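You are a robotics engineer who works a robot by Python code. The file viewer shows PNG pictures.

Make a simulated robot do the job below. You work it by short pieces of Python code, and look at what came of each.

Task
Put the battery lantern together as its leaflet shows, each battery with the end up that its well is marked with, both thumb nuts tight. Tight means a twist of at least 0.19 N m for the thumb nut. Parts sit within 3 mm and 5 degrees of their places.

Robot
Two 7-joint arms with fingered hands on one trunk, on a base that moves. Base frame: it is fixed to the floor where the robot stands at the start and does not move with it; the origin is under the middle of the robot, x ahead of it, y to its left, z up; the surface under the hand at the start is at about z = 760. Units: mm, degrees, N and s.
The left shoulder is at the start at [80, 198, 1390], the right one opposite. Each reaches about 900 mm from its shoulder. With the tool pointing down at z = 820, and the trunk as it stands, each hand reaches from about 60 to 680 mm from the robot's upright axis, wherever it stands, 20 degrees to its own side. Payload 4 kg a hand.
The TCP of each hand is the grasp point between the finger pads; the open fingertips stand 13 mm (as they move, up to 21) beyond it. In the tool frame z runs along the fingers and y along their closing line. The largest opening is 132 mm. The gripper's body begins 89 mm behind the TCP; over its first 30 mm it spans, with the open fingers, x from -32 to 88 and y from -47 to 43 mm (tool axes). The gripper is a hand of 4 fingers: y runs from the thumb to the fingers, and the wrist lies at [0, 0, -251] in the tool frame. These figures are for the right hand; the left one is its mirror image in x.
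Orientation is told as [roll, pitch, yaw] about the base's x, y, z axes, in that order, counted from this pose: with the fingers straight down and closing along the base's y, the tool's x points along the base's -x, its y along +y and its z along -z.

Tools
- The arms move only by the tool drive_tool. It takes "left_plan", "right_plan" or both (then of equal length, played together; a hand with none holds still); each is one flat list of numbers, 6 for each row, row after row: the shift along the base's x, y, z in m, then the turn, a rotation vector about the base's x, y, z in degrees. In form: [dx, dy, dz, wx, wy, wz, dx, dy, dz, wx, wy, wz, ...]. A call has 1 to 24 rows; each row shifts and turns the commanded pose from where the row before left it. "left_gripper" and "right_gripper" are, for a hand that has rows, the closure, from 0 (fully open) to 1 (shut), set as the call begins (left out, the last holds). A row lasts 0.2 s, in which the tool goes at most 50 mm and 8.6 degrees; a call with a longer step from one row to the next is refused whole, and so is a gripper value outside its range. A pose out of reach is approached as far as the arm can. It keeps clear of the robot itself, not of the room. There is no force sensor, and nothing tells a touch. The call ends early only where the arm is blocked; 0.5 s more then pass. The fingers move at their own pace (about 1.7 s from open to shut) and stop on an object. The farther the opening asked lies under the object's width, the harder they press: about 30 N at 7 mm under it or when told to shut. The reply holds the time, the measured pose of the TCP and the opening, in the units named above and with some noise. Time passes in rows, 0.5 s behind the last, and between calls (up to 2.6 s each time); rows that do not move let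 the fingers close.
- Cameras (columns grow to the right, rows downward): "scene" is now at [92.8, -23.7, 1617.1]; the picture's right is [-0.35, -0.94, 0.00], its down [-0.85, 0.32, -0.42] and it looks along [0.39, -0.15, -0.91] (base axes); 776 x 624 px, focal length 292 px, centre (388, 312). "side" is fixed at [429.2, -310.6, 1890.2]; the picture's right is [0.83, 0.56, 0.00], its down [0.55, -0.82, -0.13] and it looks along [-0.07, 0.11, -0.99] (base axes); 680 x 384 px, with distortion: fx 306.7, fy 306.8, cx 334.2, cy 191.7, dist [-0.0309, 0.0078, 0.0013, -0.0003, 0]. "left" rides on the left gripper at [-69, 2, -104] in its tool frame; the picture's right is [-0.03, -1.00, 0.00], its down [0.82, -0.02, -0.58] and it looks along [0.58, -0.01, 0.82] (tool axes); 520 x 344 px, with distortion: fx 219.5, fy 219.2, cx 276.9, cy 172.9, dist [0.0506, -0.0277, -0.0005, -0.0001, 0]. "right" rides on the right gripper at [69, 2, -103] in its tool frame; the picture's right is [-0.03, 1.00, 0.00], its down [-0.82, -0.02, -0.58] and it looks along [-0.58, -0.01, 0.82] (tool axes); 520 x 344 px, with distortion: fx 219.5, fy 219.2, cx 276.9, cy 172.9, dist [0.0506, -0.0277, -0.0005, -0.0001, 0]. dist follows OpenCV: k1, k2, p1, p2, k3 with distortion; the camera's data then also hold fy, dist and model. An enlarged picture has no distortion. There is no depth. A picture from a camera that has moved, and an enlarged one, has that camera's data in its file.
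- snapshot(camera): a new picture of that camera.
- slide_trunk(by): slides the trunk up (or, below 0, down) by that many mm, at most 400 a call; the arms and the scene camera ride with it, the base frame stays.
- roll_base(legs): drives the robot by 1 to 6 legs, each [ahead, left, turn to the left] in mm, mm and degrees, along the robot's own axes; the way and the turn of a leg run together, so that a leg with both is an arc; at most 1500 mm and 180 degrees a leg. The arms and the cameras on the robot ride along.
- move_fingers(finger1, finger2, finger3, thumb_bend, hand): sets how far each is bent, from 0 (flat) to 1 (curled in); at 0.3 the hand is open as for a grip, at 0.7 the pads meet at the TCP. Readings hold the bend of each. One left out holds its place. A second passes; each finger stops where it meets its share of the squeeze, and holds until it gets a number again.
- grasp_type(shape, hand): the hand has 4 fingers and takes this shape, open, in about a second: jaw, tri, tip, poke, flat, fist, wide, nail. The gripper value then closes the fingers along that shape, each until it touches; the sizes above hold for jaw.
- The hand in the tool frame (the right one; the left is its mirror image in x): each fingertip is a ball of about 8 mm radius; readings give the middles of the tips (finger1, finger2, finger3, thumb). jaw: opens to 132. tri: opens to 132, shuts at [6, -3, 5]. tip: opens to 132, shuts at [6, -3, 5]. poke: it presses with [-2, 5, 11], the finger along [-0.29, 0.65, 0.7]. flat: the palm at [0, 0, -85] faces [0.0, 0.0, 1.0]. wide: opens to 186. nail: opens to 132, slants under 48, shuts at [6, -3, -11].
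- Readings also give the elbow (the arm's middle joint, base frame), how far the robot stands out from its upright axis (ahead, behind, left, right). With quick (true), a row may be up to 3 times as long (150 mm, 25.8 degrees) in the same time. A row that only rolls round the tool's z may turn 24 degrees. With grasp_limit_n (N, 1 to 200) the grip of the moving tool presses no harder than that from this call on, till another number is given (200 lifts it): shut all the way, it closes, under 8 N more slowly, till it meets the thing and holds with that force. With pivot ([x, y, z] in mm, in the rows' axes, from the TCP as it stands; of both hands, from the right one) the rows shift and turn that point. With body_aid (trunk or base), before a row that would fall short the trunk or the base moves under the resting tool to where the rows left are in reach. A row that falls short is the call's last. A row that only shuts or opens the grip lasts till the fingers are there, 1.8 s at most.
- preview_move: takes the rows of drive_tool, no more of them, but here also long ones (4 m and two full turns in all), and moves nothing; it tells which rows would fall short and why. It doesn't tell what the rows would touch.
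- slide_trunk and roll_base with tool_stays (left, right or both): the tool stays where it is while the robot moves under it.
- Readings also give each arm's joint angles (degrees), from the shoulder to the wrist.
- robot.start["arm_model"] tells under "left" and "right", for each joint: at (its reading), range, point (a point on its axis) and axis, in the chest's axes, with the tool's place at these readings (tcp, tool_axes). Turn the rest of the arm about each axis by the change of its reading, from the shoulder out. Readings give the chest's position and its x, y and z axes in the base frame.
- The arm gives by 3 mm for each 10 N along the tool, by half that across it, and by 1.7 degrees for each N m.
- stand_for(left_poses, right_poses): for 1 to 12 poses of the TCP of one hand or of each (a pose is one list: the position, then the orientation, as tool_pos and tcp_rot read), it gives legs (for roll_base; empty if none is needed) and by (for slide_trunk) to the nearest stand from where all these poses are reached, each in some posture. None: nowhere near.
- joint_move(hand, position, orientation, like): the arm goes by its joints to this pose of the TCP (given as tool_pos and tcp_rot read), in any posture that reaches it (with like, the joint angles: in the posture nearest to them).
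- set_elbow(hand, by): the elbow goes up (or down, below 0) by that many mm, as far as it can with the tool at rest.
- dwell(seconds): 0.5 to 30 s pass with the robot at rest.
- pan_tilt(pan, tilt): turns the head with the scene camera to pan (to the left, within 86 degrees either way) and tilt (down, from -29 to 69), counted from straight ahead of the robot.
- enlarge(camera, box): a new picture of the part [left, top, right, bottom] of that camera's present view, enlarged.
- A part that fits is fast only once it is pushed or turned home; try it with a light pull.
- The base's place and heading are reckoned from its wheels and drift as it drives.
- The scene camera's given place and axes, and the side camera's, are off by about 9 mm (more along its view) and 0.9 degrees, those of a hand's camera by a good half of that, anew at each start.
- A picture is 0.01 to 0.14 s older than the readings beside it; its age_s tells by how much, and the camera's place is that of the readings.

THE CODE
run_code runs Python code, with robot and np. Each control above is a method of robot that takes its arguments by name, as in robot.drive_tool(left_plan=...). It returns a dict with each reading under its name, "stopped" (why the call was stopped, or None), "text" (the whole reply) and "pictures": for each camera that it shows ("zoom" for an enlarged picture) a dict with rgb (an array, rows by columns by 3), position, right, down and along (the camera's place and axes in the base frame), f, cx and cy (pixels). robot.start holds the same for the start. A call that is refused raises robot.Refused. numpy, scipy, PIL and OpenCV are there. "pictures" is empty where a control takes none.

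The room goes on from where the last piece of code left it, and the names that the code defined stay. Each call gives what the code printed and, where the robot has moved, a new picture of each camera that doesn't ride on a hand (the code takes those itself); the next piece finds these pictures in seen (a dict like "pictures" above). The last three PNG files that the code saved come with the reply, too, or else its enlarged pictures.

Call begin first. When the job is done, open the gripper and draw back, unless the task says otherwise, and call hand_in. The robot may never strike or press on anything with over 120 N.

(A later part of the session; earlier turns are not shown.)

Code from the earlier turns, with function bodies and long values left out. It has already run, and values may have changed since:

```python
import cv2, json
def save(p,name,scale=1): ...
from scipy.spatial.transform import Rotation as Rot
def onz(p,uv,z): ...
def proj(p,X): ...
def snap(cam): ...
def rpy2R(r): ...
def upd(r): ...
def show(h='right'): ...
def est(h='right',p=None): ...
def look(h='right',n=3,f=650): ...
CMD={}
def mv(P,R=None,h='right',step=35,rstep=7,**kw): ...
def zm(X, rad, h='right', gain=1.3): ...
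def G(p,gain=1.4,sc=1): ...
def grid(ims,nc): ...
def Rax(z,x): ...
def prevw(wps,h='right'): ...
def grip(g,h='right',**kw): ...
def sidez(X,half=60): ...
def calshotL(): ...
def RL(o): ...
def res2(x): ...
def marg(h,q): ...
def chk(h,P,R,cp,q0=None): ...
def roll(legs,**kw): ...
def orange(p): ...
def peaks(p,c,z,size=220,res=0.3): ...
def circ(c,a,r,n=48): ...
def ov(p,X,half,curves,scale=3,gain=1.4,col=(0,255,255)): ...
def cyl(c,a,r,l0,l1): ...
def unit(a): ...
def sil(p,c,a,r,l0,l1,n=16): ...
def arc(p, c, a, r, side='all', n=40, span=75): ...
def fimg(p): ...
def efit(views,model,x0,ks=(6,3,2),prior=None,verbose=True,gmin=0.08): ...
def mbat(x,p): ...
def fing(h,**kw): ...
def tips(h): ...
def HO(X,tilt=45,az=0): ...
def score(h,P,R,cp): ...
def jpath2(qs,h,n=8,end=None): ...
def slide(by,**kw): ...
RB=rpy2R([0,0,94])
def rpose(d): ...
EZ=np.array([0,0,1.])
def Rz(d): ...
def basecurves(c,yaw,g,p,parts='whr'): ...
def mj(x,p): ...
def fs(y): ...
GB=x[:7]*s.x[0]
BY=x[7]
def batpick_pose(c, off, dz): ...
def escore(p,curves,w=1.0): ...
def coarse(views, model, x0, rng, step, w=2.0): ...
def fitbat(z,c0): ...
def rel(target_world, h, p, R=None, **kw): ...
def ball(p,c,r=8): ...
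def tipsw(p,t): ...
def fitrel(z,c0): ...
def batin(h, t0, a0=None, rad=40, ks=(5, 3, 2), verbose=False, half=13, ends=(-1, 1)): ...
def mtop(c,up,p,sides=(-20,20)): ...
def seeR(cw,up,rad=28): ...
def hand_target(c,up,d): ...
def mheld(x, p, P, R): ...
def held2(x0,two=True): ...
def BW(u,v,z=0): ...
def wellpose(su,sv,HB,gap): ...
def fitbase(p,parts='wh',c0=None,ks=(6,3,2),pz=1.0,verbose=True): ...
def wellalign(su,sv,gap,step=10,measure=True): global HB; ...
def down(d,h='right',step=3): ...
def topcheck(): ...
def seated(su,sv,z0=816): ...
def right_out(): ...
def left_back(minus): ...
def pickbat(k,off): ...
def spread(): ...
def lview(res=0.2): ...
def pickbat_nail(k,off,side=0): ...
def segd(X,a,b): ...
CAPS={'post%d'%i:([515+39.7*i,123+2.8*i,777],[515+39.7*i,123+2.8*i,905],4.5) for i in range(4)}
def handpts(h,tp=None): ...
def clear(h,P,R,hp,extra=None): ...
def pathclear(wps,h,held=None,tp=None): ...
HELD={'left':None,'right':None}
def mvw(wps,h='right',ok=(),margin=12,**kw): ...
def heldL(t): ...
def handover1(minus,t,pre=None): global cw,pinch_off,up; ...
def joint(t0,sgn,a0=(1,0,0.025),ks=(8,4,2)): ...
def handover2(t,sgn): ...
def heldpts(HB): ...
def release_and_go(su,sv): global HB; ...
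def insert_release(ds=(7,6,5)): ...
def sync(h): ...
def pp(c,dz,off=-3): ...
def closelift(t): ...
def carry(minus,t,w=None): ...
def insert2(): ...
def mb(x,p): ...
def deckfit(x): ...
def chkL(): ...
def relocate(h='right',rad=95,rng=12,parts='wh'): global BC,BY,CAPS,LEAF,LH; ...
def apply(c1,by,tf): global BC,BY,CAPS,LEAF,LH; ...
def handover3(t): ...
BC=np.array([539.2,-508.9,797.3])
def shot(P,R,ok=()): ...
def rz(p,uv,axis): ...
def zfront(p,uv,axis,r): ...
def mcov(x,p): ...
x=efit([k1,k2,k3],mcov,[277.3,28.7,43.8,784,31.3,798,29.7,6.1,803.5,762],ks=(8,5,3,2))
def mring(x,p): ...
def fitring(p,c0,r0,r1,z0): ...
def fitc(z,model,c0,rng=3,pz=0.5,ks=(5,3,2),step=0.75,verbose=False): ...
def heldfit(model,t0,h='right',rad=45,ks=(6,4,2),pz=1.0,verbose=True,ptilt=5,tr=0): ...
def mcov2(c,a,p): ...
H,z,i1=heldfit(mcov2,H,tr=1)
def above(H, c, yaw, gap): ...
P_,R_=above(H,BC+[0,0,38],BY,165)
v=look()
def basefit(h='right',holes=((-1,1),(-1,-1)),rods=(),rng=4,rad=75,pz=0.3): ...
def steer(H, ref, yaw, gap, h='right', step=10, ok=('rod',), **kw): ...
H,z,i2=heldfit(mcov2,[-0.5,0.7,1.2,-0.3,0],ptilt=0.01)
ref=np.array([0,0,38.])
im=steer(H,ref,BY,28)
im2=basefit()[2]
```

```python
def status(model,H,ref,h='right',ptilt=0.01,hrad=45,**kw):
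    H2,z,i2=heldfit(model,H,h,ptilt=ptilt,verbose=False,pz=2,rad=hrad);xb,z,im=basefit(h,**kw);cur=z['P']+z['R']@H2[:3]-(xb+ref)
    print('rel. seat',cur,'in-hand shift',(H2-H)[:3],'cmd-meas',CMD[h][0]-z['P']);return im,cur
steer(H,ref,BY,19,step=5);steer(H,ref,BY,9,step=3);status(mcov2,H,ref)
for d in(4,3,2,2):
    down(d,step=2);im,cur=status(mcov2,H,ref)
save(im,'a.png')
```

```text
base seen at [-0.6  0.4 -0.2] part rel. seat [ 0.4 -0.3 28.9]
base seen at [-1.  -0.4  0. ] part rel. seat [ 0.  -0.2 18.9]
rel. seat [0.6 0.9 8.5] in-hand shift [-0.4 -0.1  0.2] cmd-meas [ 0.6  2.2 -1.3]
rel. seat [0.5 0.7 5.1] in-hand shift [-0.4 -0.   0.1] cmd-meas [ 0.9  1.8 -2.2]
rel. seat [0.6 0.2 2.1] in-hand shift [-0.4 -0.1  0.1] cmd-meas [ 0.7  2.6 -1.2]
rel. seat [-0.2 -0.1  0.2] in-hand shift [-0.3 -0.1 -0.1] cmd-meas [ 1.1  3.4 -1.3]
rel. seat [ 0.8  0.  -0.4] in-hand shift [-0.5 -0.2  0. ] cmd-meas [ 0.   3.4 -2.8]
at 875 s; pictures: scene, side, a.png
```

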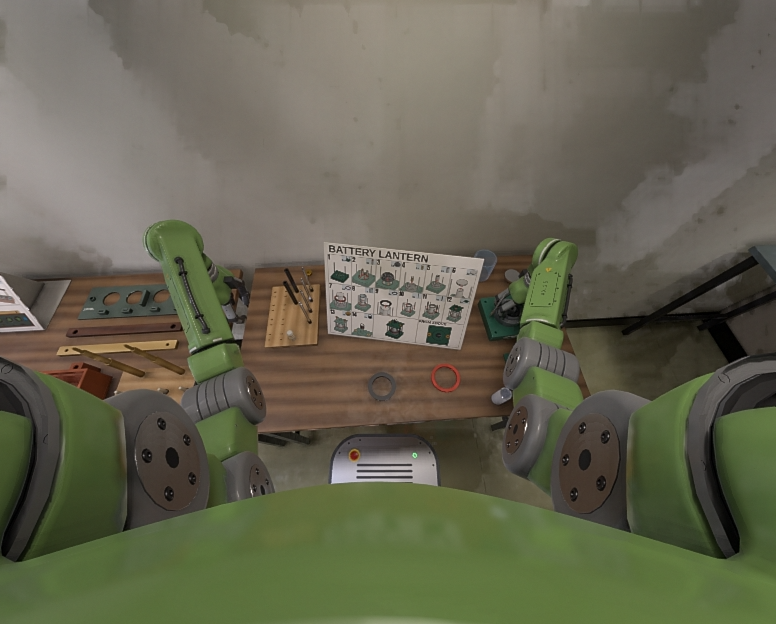

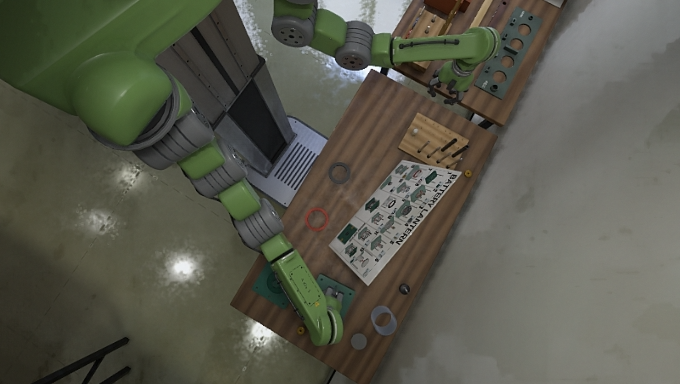

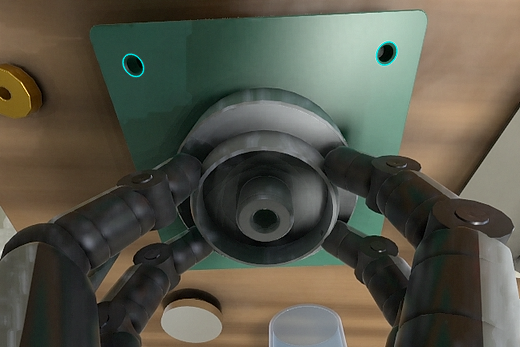

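```python
down(2.5,step=1.5);status(mcov2,H,ref);mv(CMD['right'][0]+[0,0,3],None)
grip(0.45,grasp_limit_n=30);upd(robot.dwell(seconds=1));HELD['right']=None
mvw([(CMD['right'][0]+[0,0,150],None)],ok=('rod',),step=12);upd(robot.dwell(seconds=0.5))
mvw([([470,-510,985],[0,0,8])]);grip(0.0);upd(robot.dwell(seconds=1));za=zm(BW(0,0,20),75)
mvw([([400,-530,870],[0,-30,8])]);upd(robot.dwell(seconds=0.5));zb=zm(BW(0,0,20),60)
x=efit([za,zb],lambda x,p:mcov2(x,EZ,p),BC+[0,0,38],ks=(6,4,2));print(x-BC)
tb=zm([295,-445,800],60) if False else None
save(np.hstack([G(za,1.6),G(zb,1.6)]),'a.png')
```

```text
rel. seat [ 0.7 -0.  -0.4] in-hand shift [-0.4 -0.3 -0.2] cmd-meas [-0.   3.3 -5.3]
Traceback (most recent call last):
  File "code110", line 6, in <module>
    mvw([([400,-530,870],[0,-30,8])]);upd(robot.dwell(seconds=0.5));zb=zm(BW(0,0,20),60)
    ~~~^^^^^^^^^^^^^^^^^^^^^^^^^^^^^^
  File "code71", line 52, in mvw
    return mvw0(wps,h,**kw)
  File "code18", line 20, in mvw
    if not t.startswith('every'): raise RuntimeError(t)
                                  ^^^^^^^^^^^^^^^^^^^^^
RuntimeError: right hand would fall short: row 1 (row 1: joint 5 at its end (1 is at the shoulder); short by 20.0 mm and 4.0 degrees; another posture of the arm reaches the last pose; with body_aid the robot looks for a place from which the rows are in reach)
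at 888 s; pictures: scene, side, 1809_zoom.png, 1811_zoom.png, 1823_zoom.png
```

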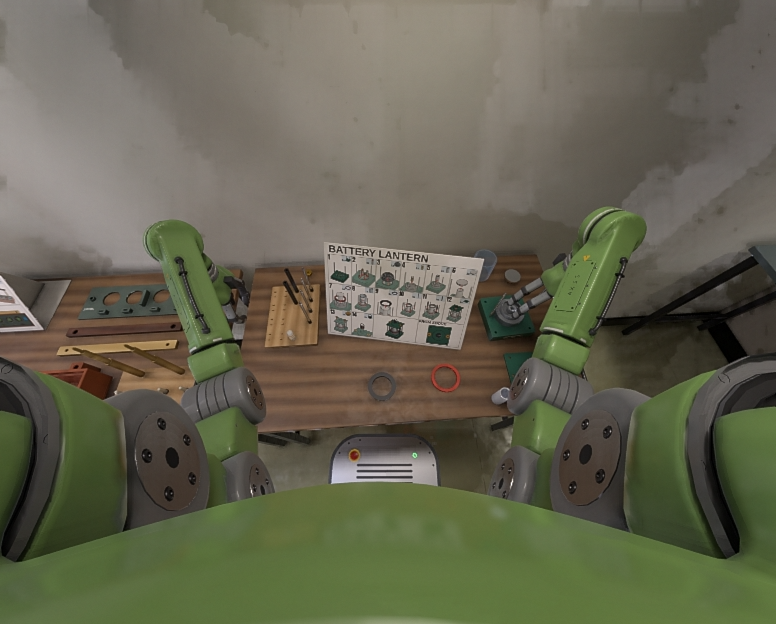

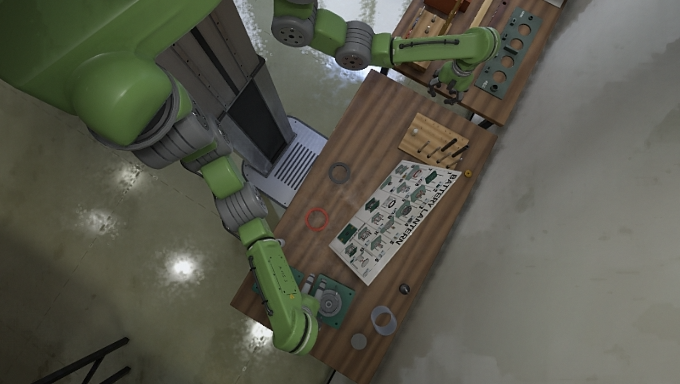

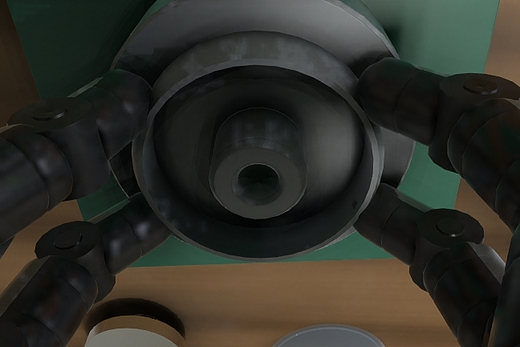

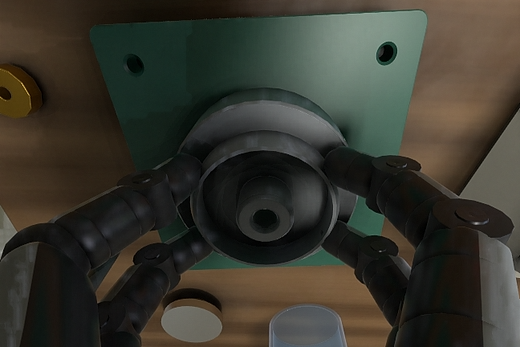

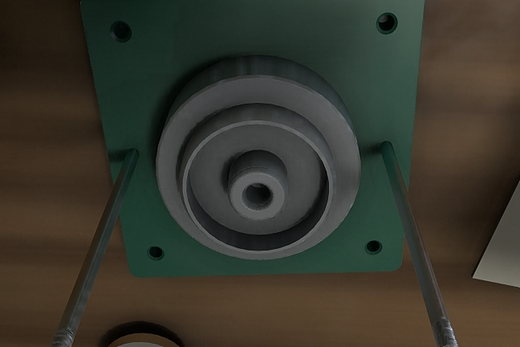

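```python
mvw([([410,-530,890],[0,-25,8])]);upd(robot.dwell(seconds=0.5));zb=zm(BW(0,0,20),60)
x=efit([za,zb],lambda x,p:mcov2(x,EZ,p),BC+[0,0,38],ks=(6,4,2));print(x-BC)
LD=np.array([465,169,800.])
mvw([([467,270,850],RB)],'left');upd(robot.dwell(seconds=0.5));l1=zm(LD,32,'left')
mvw([([467,300,900],RB),([450,330,1020],rpy2R([0,0,130]))],'left')
save(np.hstack([G(zb,1.6),G(l1,1.3)]),'a.png')
```

```text
fit [ 538.59 -509.53  835.55] med 0.45 ok 0.91
[-0.6 -0.6 38.2]
at 894 s; pictures: scene, side, a.png
```

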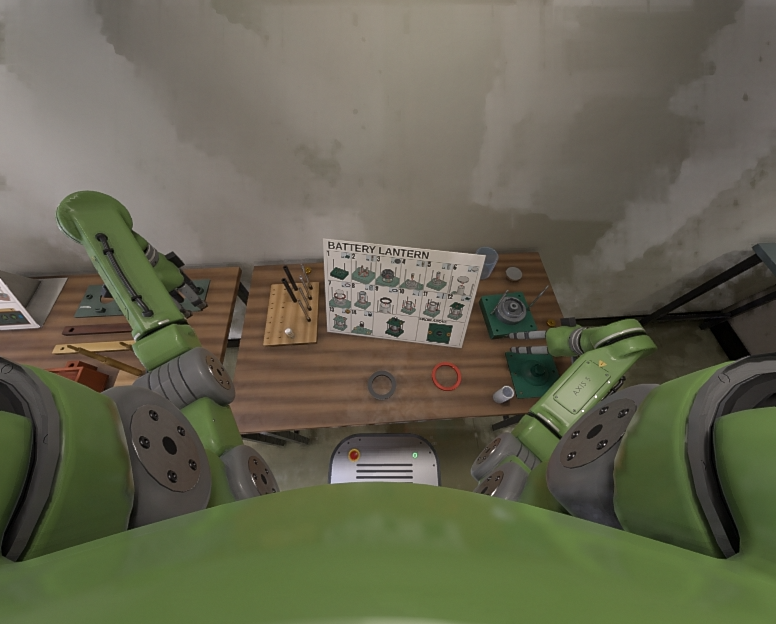

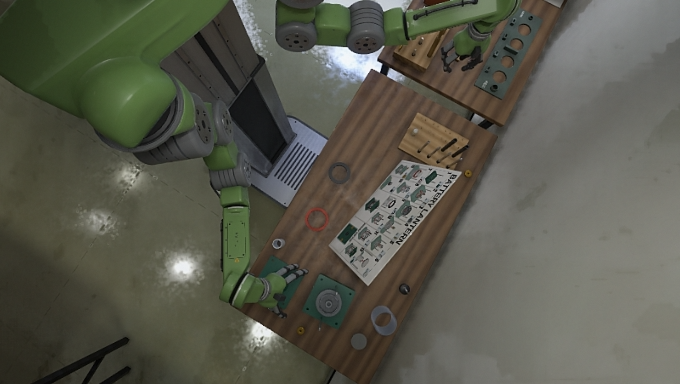

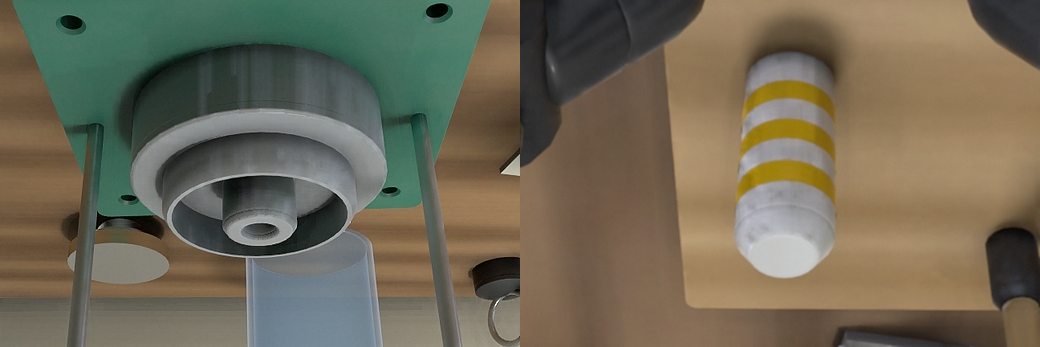

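```python
mvw([([430,-500,960],[0,0,30])]);grip(0.72);mvw([([420,-330,960],[0,0,70])])
roll([[0,100,0]]);slide(-50,tool_stays='both');show('left');show()
w=[([420,-60,950],[0,0,90]),([450,140,900],[0,0,90])];print(prevw(w+[([465,187,805],[0,0,90])]))
mvw(w,step=20);upd(robot.dwell(seconds=0.5));r1=zm(LD,32)
mvw([([466,187,862],[0,0,90])],step=12);upd(robot.dwell(seconds=0.5));r2=zm(LD+[0,0,8],28);show()
save(np.hstack([G(r1),G(r2)]),'a.png')
```

```text
base [   9.4 -114.5    0. ] -> [10.5, -21.9, 0.3] None
chest [11.0, -19.2, 1370.6] None
left pos [ 448.8  428.4 1020. ] rot [ -0.1   0.2 129.9] open 31.4 q [  35.    -9.    78.8   44.2   62.5 -150.5 -112.8] t 905.0
right pos [ 421.5 -235.7  962.4] rot [ 0.1  0.  70.2] open 36.6 q [  3.3 -34.   71.7  76.6 116.6 152.  -46.9] t 905.0
every row is in reach
Traceback (most recent call last):
  File "code112", line 6, in <module>
    mvw([([466,187,862],[0,0,90])],step=12);upd(robot.dwell(seconds=0.5));r2=zm(LD+[0,0,8],28);show()
    ~~~^^^^^^^^^^^^^^^^^^^^^^^^^^^^^^^^^^^^
  File "code71", line 51, in mvw
    if bad: raise RuntimeError('too near: '+str(bad))
            ^^^^^^^^^^^^^^^^^^^^^^^^^^^^^^^^^^^^^^^^^
RuntimeError: too near: {'post0': np.float64(8.7)}
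at 910 s; pictures: scene, side, 1855_zoom.png
```

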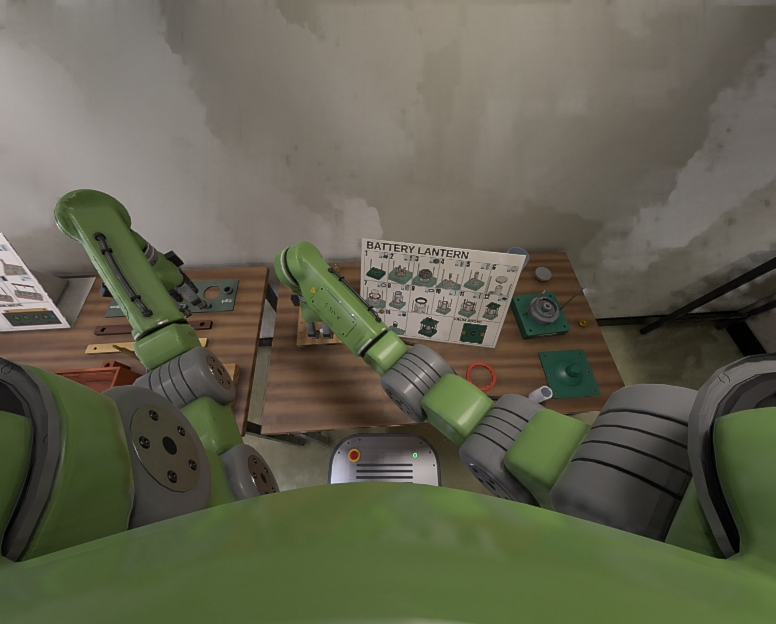

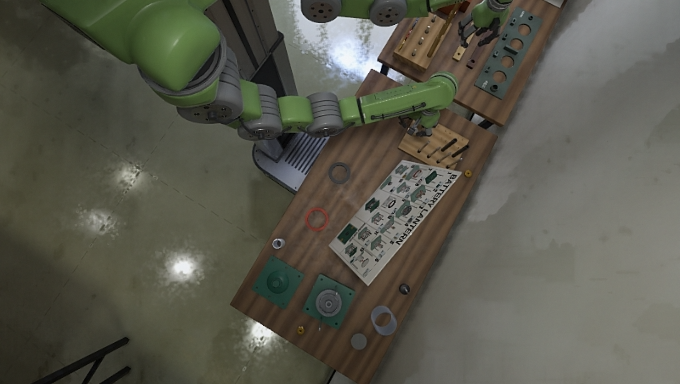

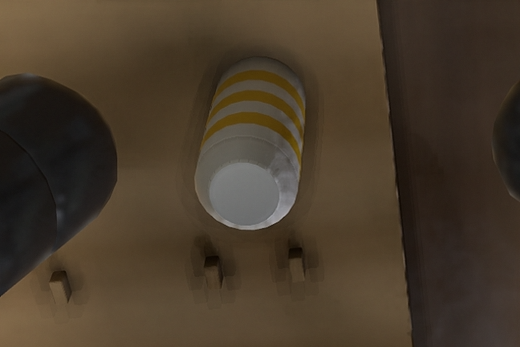

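```python
mvw([([450,190,900],[0,0,90]),([466,187,855],[0,0,90])],step=12);upd(robot.dwell(seconds=0.5));r2=zm(LD+[0,0,8],28);show()
top=onz(r1,(244,194),818);print(top)
def mled0(x,p):
    c=lambda z:np.r_[x[:2],z]
    return [circ(c(x[2]),EZ,x[3],30)]+sil(p,c(0),EZ,x[4],782,808,10)+[arc(p,c(x[5]+x[6]*k),EZ,x[4],'near',span=55) for k in range(6)]+[arc(p,c(x[7]),EZ,x[4],'near',span=55)]
for uv in((250,113),(251,124),(254,91),(253,102),(258,70),(256,80),(262,56)):print(zfront(r1,uv,top,9.0),end=' ')
x=coarse([r1,r2],lambda x,p:[circ(x,EZ,6.3,30)],top,{0:3,1:3,2:3},0.75)
x=efit([r1,r2],mled0,[x[0],x[1],x[2],6.3,9,783,4.2,777],ks=(5,3,2));LEDX=x
save(np.hstack([ov(p,np.r_[x[:2],800],150,mled0(x,p),1.4,1.7) for p in(r1,r2)]),'a.png')
```

```text
right pos [466.2 187.7 858.3] rot [-0.2  0.2 90.1] open 36.6 q [-47.2  34.8  13.9  40.1 145.4 107.7  12.7] t 912.8
[465.9 164.4 818. ]
804.5 809.2 794.4 799.5 784.0 789.0 776.5 fit [465.69 163.63 820.67   6.24   8.97 780.88   4.95 780.16] med 0.25 ok 0.96
at 913 s; pictures: scene, side, a.png
```

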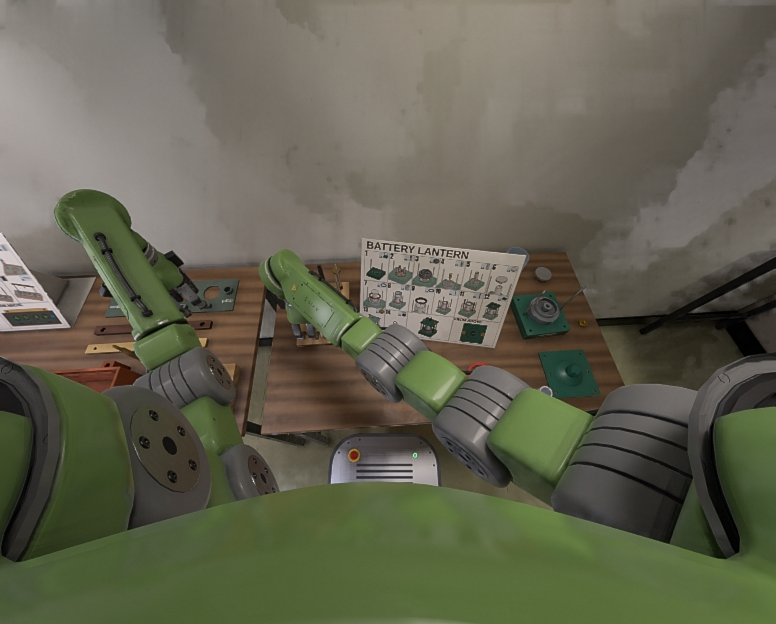

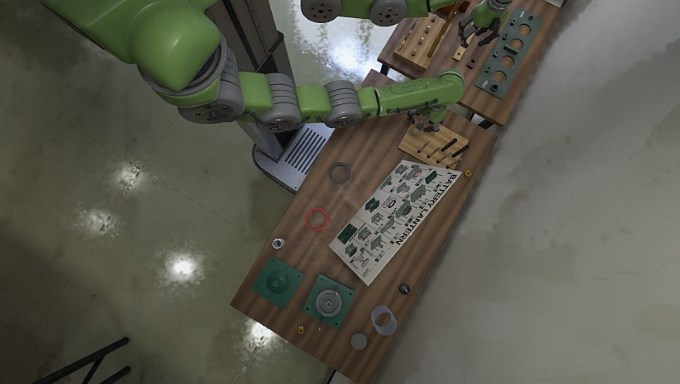

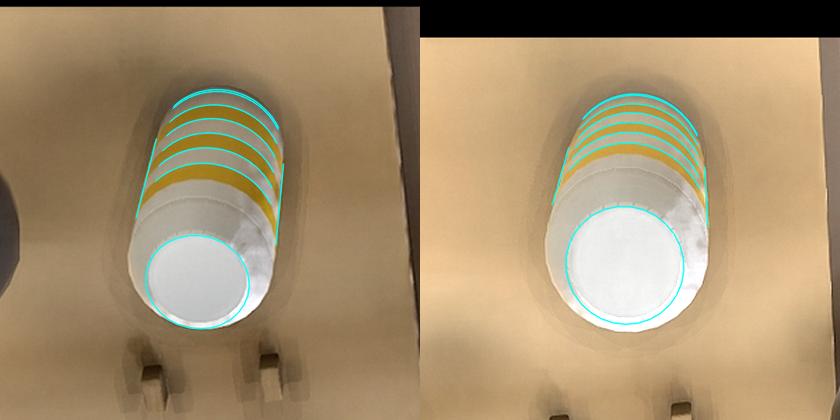

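```python
def mled(c,a,p): return [arc(p,c,a,6.15,'near',span=70),arc(p,c,a,6.15,'far',span=50)]+sil(p,c,a,9,-36,-24,6)+[arc(p,c-a*d,a,9,'near',span=45) for d in(9.9,14.9,19.85,24.8,29.8,34.8)]
c=fitc(r2,mled,[465.7,164.2,818.3],rng=2,pz=0.3,step=0.5,verbose=True)
def pinch_at(c,depth,h='right',x=18): return np.array(c)+[0,0,5-depth]-CMD[h][1][:,0]*(x if h=='right' else -x)
print(prevw([(pinch_at(c,15),None)]))
rel(pinch_at(c,0),'right',r2,step=8);upd(robot.dwell(seconds=0.5));z=zm(c-[0,0,15],28);c=fitc(z,mled,c,rng=2,pz=0.5,step=0.5,verbose=True);print(z['R'].T@(c-z['P']))
rel(pinch_at(c,13),'right',z,step=5);upd(robot.dwell(seconds=0.5));z=zm(c-[0,0,15],28);c=fitc(z,mled,c,rng=2,pz=0.5,step=0.5,verbose=True);t=z['R'].T@(c-z['P']);print(t);show()
save(ov(z,c-[0,0,12],200,mled(c,EZ,z)+[ball(z,b) for b in tipsw(z,tips('right'))],1.2,1.7),'a.png')
```

```text
fit [465.8  164.28 817.54] med 0.25 ok 1.0
every row is in reach
fit [465.09 164.2  819.36] med 0.24 ok 0.97
[17.5  1.1  1.1]
fit [465.65 164.31 819.31] med 0.24 ok 0.98
[18.3  0.3 -7.5]
right pos [466.3 182.8 811.9] rot [-0.2  0.2 90.1] open 36.6 q [-46.8  39.7   5.9  35.  150.5  96.5  17.5] t 916.2
at 916 s; pictures: scene, side, a.png
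```

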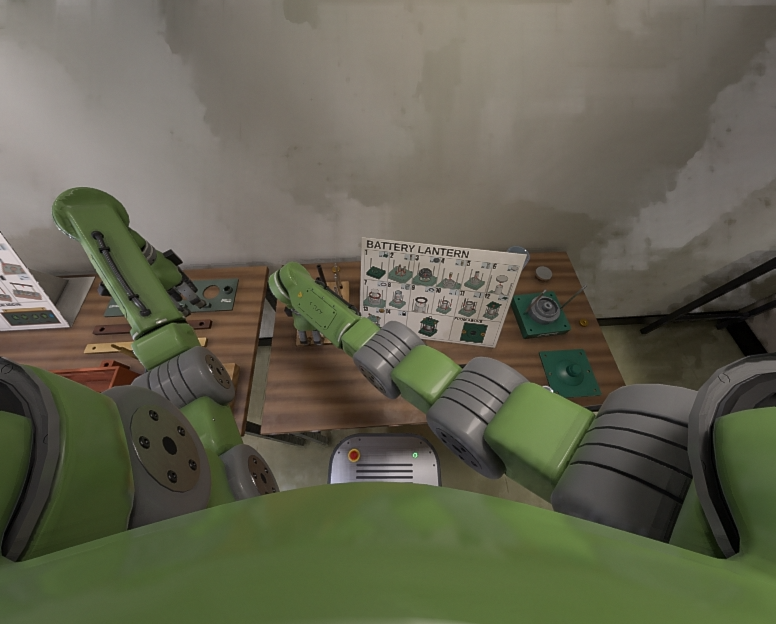

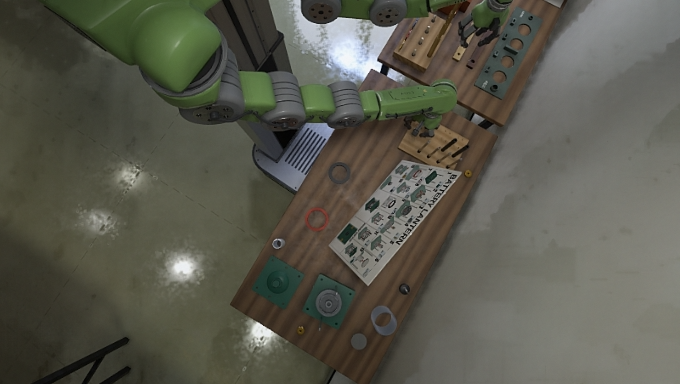

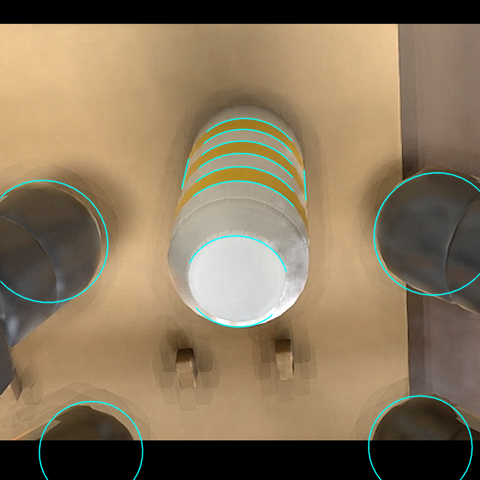

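```python
grip(1.0,grasp_limit_n=7);upd(robot.dwell(seconds=1));grip(1.0,grasp_limit_n=10);upd(robot.dwell(seconds=0.5));print(tips('right').tolist())
H,z,i1=heldfit(mled,t,rad=28,pz=0.3)
mv(CMD['right'][0]+[0,0,22],None,step=3);upd(robot.dwell(seconds=0.5));H,z,i2=heldfit(mled,H,rad=28,pz=0.3)
upd(robot.dwell(seconds=6));H,z,i2=heldfit(mled,H,rad=28,pz=0.3);print(tips('right').tolist())
Sn=snap('scene');u,v=proj(Sn,z['P']+z['R']@[18,0,20]);b=robot.enlarge(camera='scene',box=[u-25,v-20,u+25,v+20])['pictures']['zoom']
save(np.hstack([i1,i2,cv2.resize(G(b),(465,374))]),'a.png')
```

```text
[[18.3, 14.8, 3.9], [-17.8, 7.8, 5.6], [-18.1, -4.1, 5.1], [19.1, -13.9, 5.3]]
held [18.18  0.57 -8.5   0.25  0.12] 1.53
held [18.17  0.57 -8.53  0.11  0.04] 1.43
held [18.17  0.55 -8.52  0.12  0.02] 1.43
[[18.3, 14.8, 3.9], [-17.8, 7.8, 5.6], [-18.1, -4.1, 5.1], [19.1, -13.9, 5.3]]
at 929 s; pictures: scene, side, a.png
```

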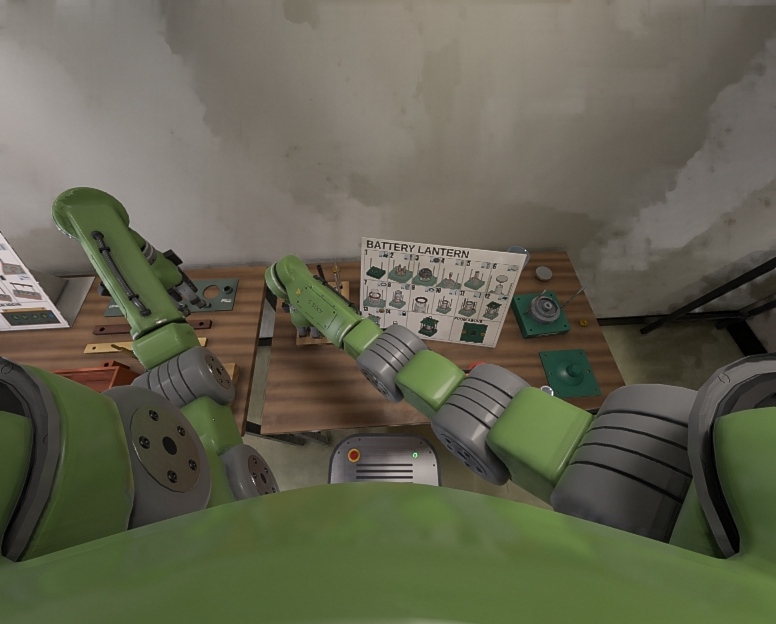

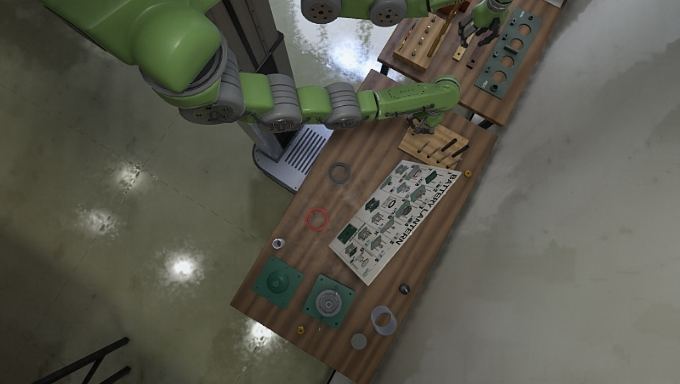

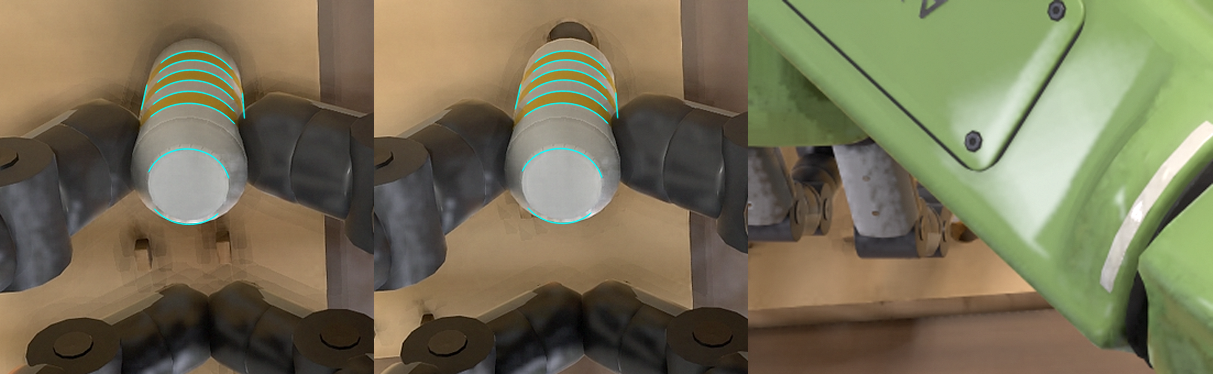

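```python
HELD['right']=np.array([[18,0,zz,9.5] for zz in(0,12,24,36)],float)
mvw([([455,187,950],[0,0,90]),([440,-60,970],[0,0,90]),([465,-300,1000],[0,0,90]),([490,-450,1010],[0,0,95])],step=22)
LEDREF=np.array([0,0,43.2+40.5])
P_,R_=above(H,BC+LEDREF,BY+90,135);mvw([(P_,R_)],step=15);upd(robot.dwell(seconds=0.5));show()
H,z,i2=heldfit(mled,H,rad=28,pz=0.3)
def mcov3(c,a,p): return [arc(p,c,a,29.55,'near',span=80),arc(p,c,a,31.2,'near',span=70),arc(p,c-a*15.3,a,43.5,'near',span=80)]
xb,z,im=basefit(holes=((1,-1),(-1,-1)),rng=10);print(xb-BC)
c=fitc(z,mcov3,xb+[0,0,38.2],rng=2,pz=0.1);print(c-xb)
save(np.hstack([im,ov(z,c,170,mcov3(c,EZ,z),1.02)[:347]]) if False else grid([im,ov(z,c,170,mcov3(c,EZ,z),1.02)],2),'a.png')
```

```text
Traceback (most recent call last):
  File "code116", line 3, in <module>
    mvw([([455,187,950],[0,0,90]),([440,-60,970],[0,0,90]),([465,-300,1000],[0,0,90]),([490,-450,1010],[0,0,95])],step=22)
    ~~~^^^^^^^^^^^^^^^^^^^^^^^^^^^^^^^^^^^^^^^^^^^^^^^^^^^^^^^^^^^^^^^^^^^^^^^^^^^^^^^^^^^^^^^^^^^^^^^^^^^^^^^^^^^^^^^^^^^
  File "code71", line 51, in mvw
    if bad: raise RuntimeError('too near: '+str(bad))
            ^^^^^^^^^^^^^^^^^^^^^^^^^^^^^^^^^^^^^^^^^
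RuntimeError: too near: {'led': np.float64(-15.8)}
at 929 s; pictures: none, as the robot has not moved
```

```python
CAPS.pop('led')
mvw([([455,187,950],[0,0,90]),([440,-60,970],[0,0,90]),([465,-300,1000],[0,0,90]),([490,-450,1010],[0,0,95])],step=22)
LEDREF=np.array([0,0,43.2+40.5])
P_,R_=above(H,BC+LEDREF,BY+90,135);mvw([(P_,R_)],step=15);upd(robot.dwell(seconds=0.5));show()
H,z,i2=heldfit(mled,H,rad=28,pz=0.3)
def mcov3(c,a,p): return [arc(p,c,a,29.55,'near',span=80),arc(p,c,a,31.2,'near',span=70),arc(p,c-a*15.3,a,43.5,'near',span=80)]
xb,z,im=basefit(holes=((1,-1),(-1,-1)),rng=10);print(xb-BC)
c=fitc(z,mcov3,xb+[0,0,38.2],rng=2,pz=0.1);print(c-xb)
save(grid([im,ov(z,c,170,mcov3(c,EZ,z),1.02)],2),'a.png')
```

```text
right pos [ 539.2 -491.1 1011.3] rot [ 0.1  0.  97.2] open 9.2 q [ 31.5  17.2  58.9  29.7 130.3 134.1 -88.4] t 939.9
held [16.7   0.22 -4.88 -0.6  -0.1 ] 1.35
[-0.5 -2.5 -0. ]
[ 0.1  0.3 38.2]
at 940 s; pictures: scene, side, a.png
```

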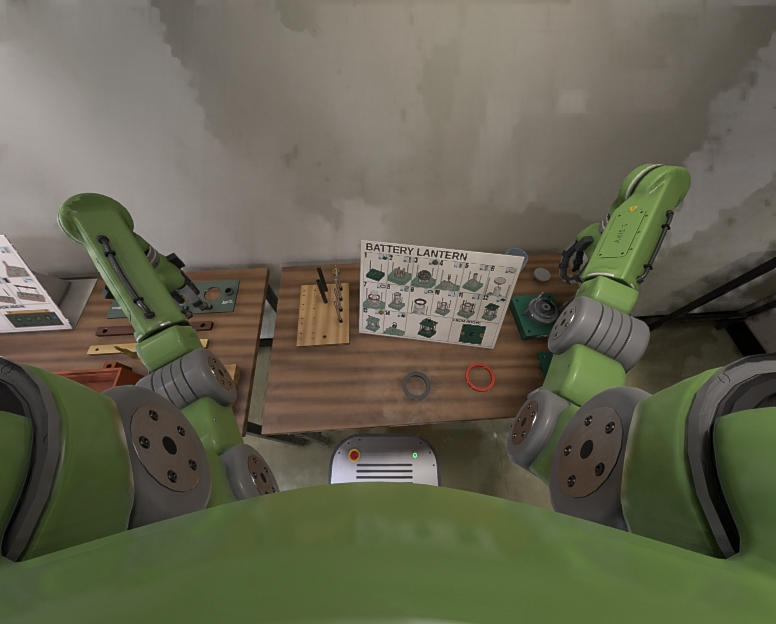

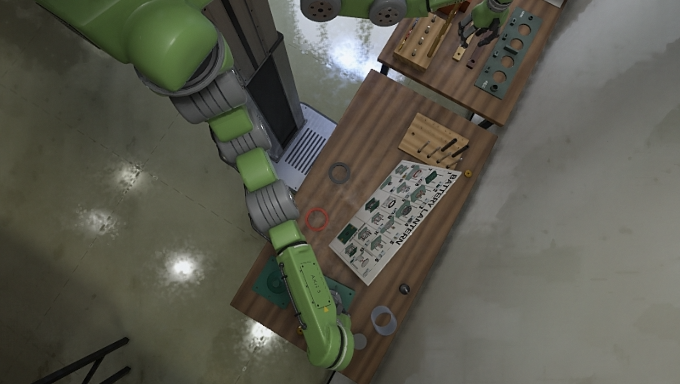

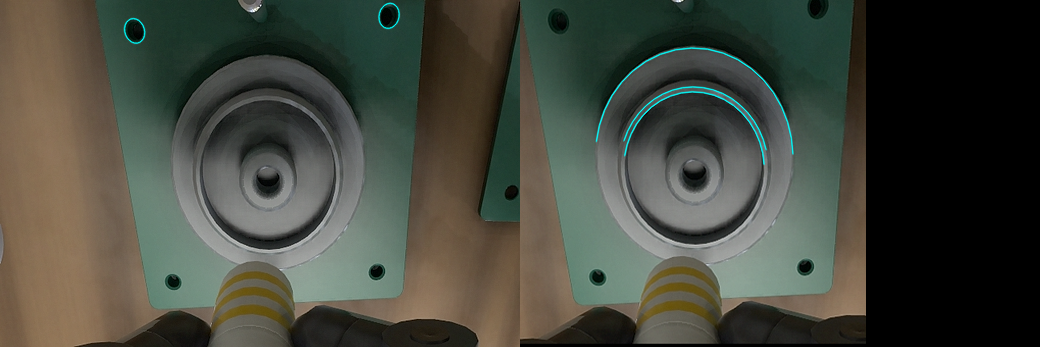

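```python
BC=np.r_[xb[:2],797.3]
H,z,i2=heldfit(mled,[18.17,0.55,-8.5,0.1,0],rad=28,pz=0.02,ks=(3,2))
save(np.hstack([i1,i2]),'a.png');print(tips('right').tolist())
```

```text
held [18.19  0.42 -8.5   0.13 -0.03] 1.33
[[18.3, 14.8, 3.9], [-17.8, 7.8, 5.6], [-18.1, -4.1, 5.1], [19.5, -14.1, 3.3]]
at 940 s; pictures: a.png
```

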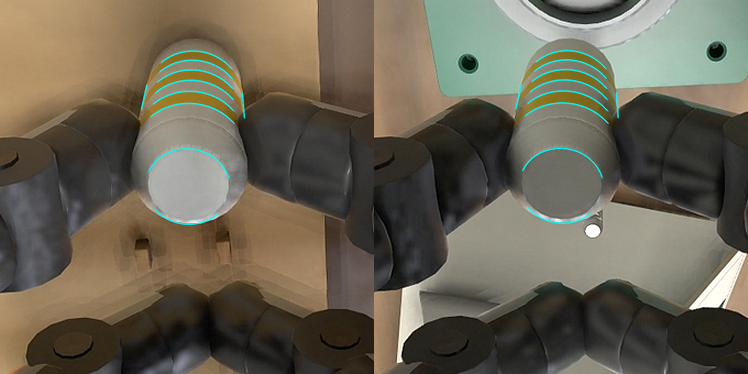

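```python
HS=dict(holes=((1,-1),(-1,-1)))
def status(model,H,ref,h='right',ptilt=3,hrad=45,pz=1,ks=(4,2),**kw):
    H2,z,i2=heldfit(model,H,h,ptilt=ptilt,verbose=False,pz=pz,rad=hrad,ks=ks);xb,z,im=basefit(h,**kw);cur=z['P']+z['R']@H[:3]-(xb+ref)
    print('rel. seat',cur,'in-hand change',(H2-H),'cmd-meas',CMD[h][0]-z['P']);return im,cur,i2
steer(H,LEDREF,BY+90,55,margin=5,**HS) if False else None
steer(H,LEDREF,BY+90,55,**HS);steer(H,LEDREF,BY+90,20,step=6,**HS);steer(H,LEDREF,BY+90,16,step=3,**HS)
im,cur,i2=status(mled,H,LEDREF,hrad=28,pz=0.05,**HS)
if np.linalg.norm(cur[:2])>0.4: steer(H,LEDREF,BY+90,15,step=3,**HS)
for d in(4,4,4):
    down(d,step=2);im,cur,i2=status(mled,H,LEDREF,hrad=28,pz=0.05,**HS)
save(grid([im,i2],2),'a.png')
```

```text
base seen at [-0.   0.1  0. ] part rel. seat [  1.8   1.2 138.1]
base seen at [-0.  -1.2 -0. ] part rel. seat [-0.6 -0.1 54.9]
base seen at [-0.   0.3  0.2] part rel. seat [ 0.1 -0.2 21.1]
rel. seat [ 0.5  0.2 15.6] in-hand change [ 0.   0.   0.  -0.   0.1] cmd-meas [-1.5  2.3 -3.4]
base seen at [ 0.2 -0.9 -0.2] part rel. seat [ 0.5  0.2 15.6]
rel. seat [-0.1  0.1 11.2] in-hand change [-0.2  0.1  0.  -0.7  0.3] cmd-meas [-0.8  1.3 -3.6]
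rel. seat [-0.6 -0.4  8.4] in-hand change [-0.2  0.1 -0.  -0.3  0.8] cmd-meas [-1.2  1.8 -4.9]
rel. seat [ 0.3 -0.3  6.4] in-hand change [-0.4  0.4  0.   0.   0.3] cmd-meas [-1.7  2.7 -6.8]
at 951 s; pictures: scene, side, a.png
```

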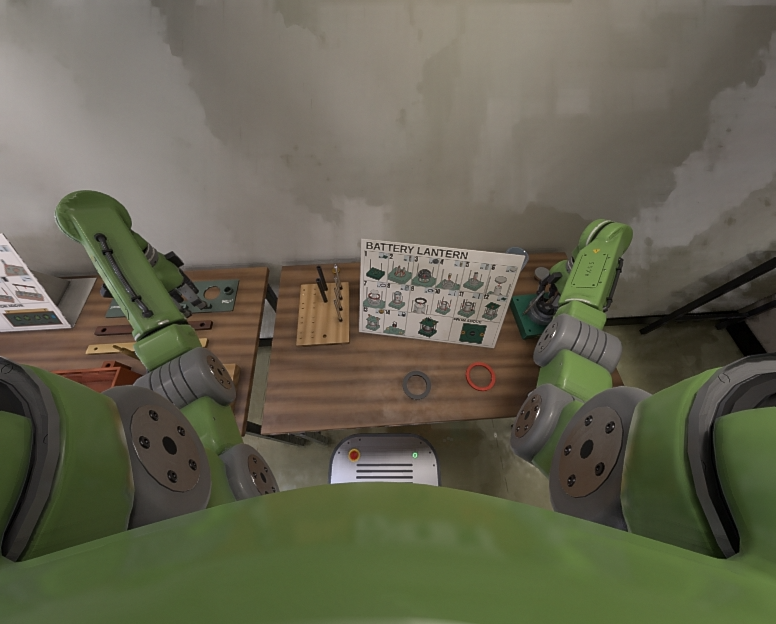

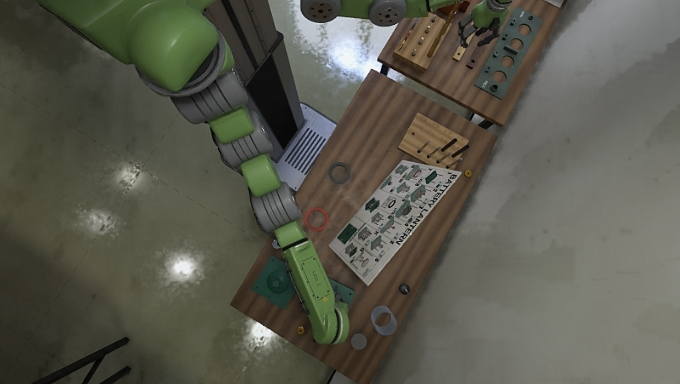

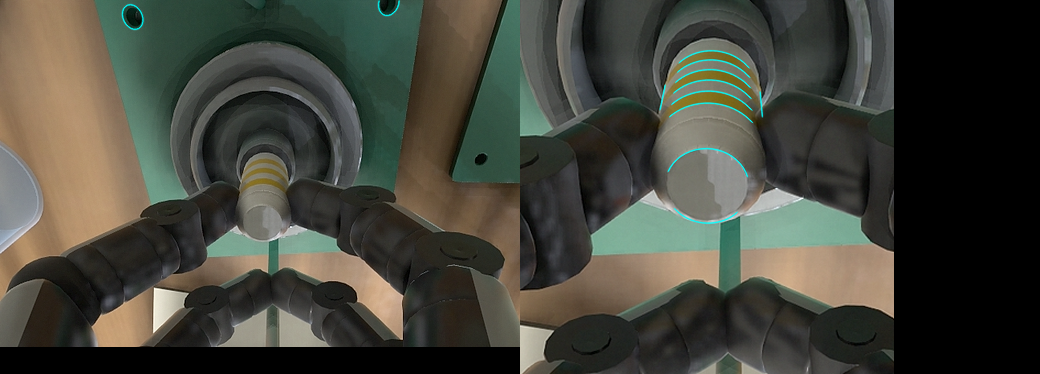

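```python
mv(CMD['right'][0]+[0,0,2],None,step=2)
OBS=(np.array([350,-130,880.]),Rax([0.35,-0.93,-0.12],[0,0,1]))
w=[([450,300,980],RB),([420,100,960],Rax([0,-0.7,-0.7],[0,-0.7,0.7])),OBS];print(prevw(w,'left'))
grip(0.2,'left');mvw(w,'left');upd(robot.dwell(seconds=0.5));show('left')
lo=zm(BW(0,0,55),45,'left');save(G(lo,1.5),'a.png',1.5)
```

```text
left hand would fall short: row 3 (row 3: joint 7 at its end (1 is at the shoulder); short by 28.0 mm and 5.0 degrees; another posture of the arm reaches the last pose; with body_aid the robot looks for a place from which the rows are in reach)
Traceback (most recent call last):
  File "code120", line 5, in <module>
    grip(0.2,'left');mvw(w,'left');upd(robot.dwell(seconds=0.5));show('left')
                     ~~~^^^^^^^^^^
  File "code71", line 52, in mvw
    return mvw0(wps,h,**kw)
  File "code18", line 20, in mvw
    if not t.startswith('every'): raise RuntimeError(t)
                                  ^^^^^^^^^^^^^^^^^^^^^
RuntimeError: left hand would fall short: row 3 (row 3: joint 7 at its end (1 is at the shoulder); short by 28.0 mm and 5.0 degrees; another posture of the arm reaches the last pose; with body_aid the robot looks for a place from which the rows are in reach)
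at 953 s; pictures: scene, side
```

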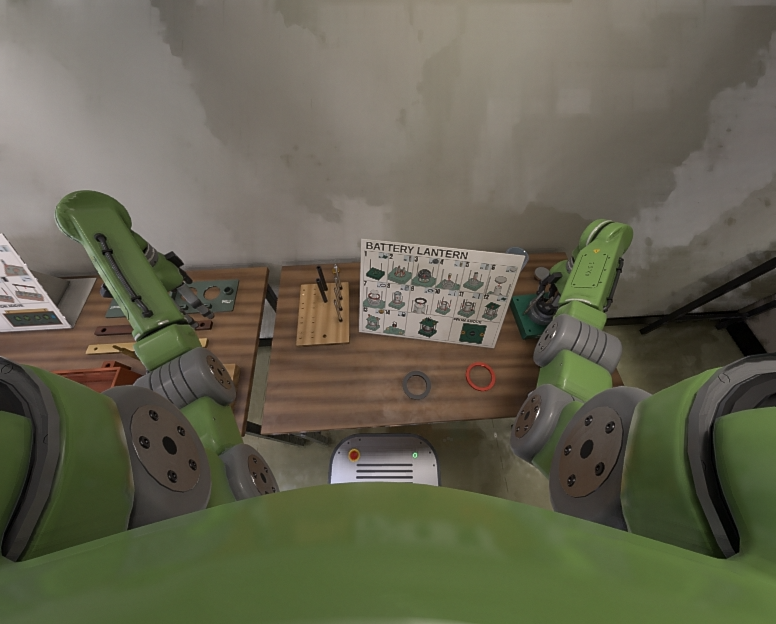

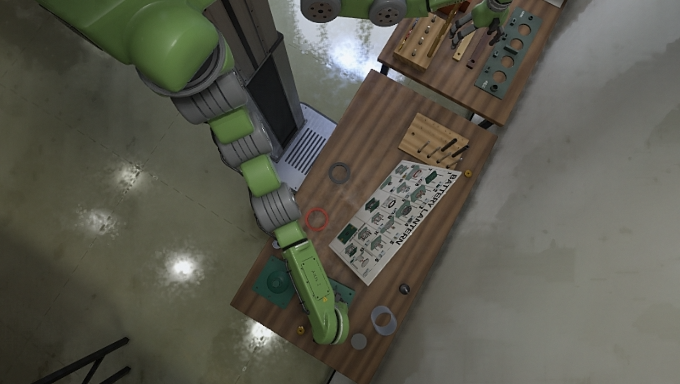

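```python
def obsR(az,dip=40):
    a=np.radians(az);d=np.radians(dip);return Rax([np.cos(a)*np.cos(d),np.sin(a)*np.cos(d),-np.sin(d)],[0,0,1])
OBS=(np.array([335,-100,870.]),obsR(-66,38))
w=[([450,300,980],RB),([410,100,960],obsR(-80,50)),OBS];print(prevw(w,'left'))
mvw(w,'left');upd(robot.dwell(seconds=0.5));show('left')
lo=zm(BW(0,0,55),45,'left');save(G(lo,1.5),'a.png',1.5)
```

```text
every row is in reach
STOPPED: stopped in row 12 (left hand): the arm was blocked (arm near the robot's body); the commanded pose is now the measured one
left pos [420.5 155.3 964.8] rot [-0.7 28.1 97.9] open 104.6 q [  16.9  -41.1   79.9   68.2   82.7 -139.  -126.6] t 955.3
time_s: 955.3
left_tool_pos: [420.5, 155.3, 964.8]
left_tcp_rot: [-0.7, 28.1, 97.9]
left_opening: 104.6
left_shape: jaw
left_bend: [0.38, 0.38, 0.38, 0.39]
left_fingertips: [[-18.5, 59.8, 3.8], [17.6,
Traceback (most recent call last):
  File "code121", line 6, in <module>
    mvw(w,'left');upd(robot.dwell(seconds=0.5));show('left')
    ~~~^^^^^^^^^^
  File "code71", line 52, in mvw
    return mvw0(wps,h,**kw)
  File "code18", line 29, in mvw
    show(h);print(r['text'][:200]);CMD[h]=est(h);raise RuntimeError('stopped/far '+str(r['stopped'])+str(e)+str(w))
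                                                 ^^^^^^^^^^^^^^^^^^^^^^^^^^^^^^^^^^^^^^^^^^^^^^^^^^^^^^^^^^^^^^^^^^
RuntimeError: stopped/far stopped in row 12 (left hand): the arm was blocked (arm near the robot's body); the commanded pose is now the measured one[ -85.5 -255.3  -94.8][-23.2  -6.1  15.4]
at 955 s; pictures: scene, side
```

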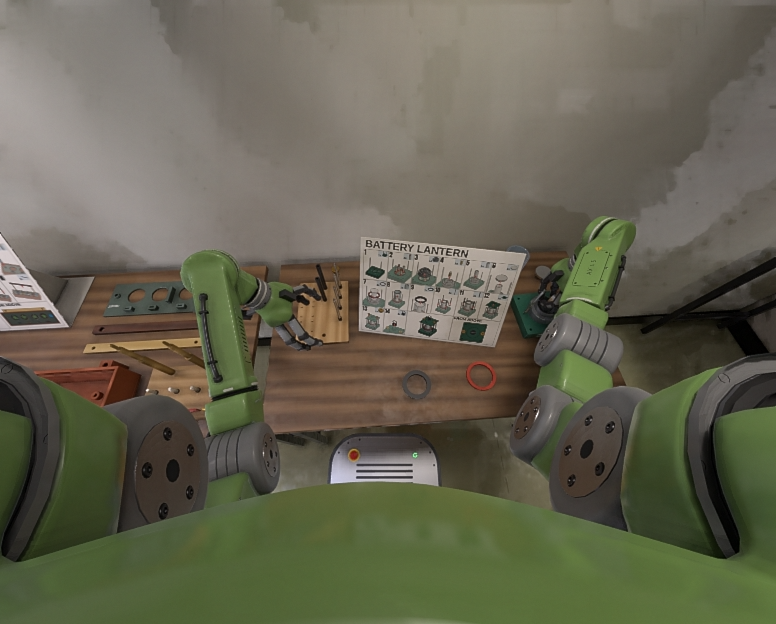

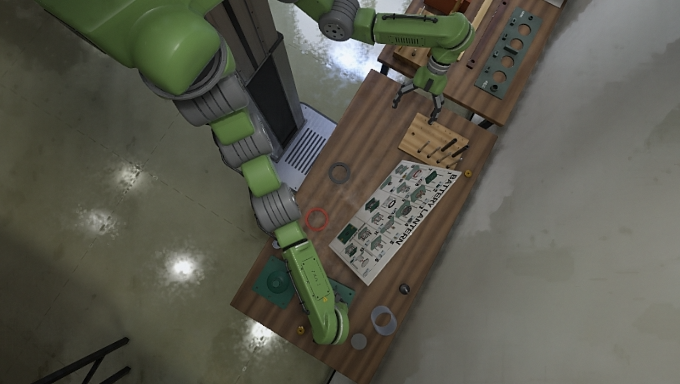

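```python
mvw([([455,130,990],None)],'left');upd(robot.set_elbow(hand='left',by=-80));show('left');sync('left')
OBS=(np.array([385,-235,870.]),obsR(-62,38))
w=[([450,0,970],obsR(-85,58)),([410,-150,910],obsR(-72,45)),OBS];print(prevw(w,'left'))
mvw(w,'left',step=20);upd(robot.dwell(seconds=0.5));show('left')
lo=zm(BW(0,0,55),45,'left');save(G(lo,1.5),'a.png',1.5)
```

```text
left pos [453.4 129.5 990.3] rot [-0.7 28.1 98. ] open 104.6 q [  11.4  -28.6   73.4   72.7   96.2 -153.7 -104.2] t 957.4
every row is in reach
left pos [ 386.  -235.7  869.7] rot [ -0.2  51.8 117.9] open 104.6 q [-49.5 -22.9  34.8  82.5  27.5 -51.4 -94.5] t 962.7
at 963 s; pictures: scene, side, a.png
```

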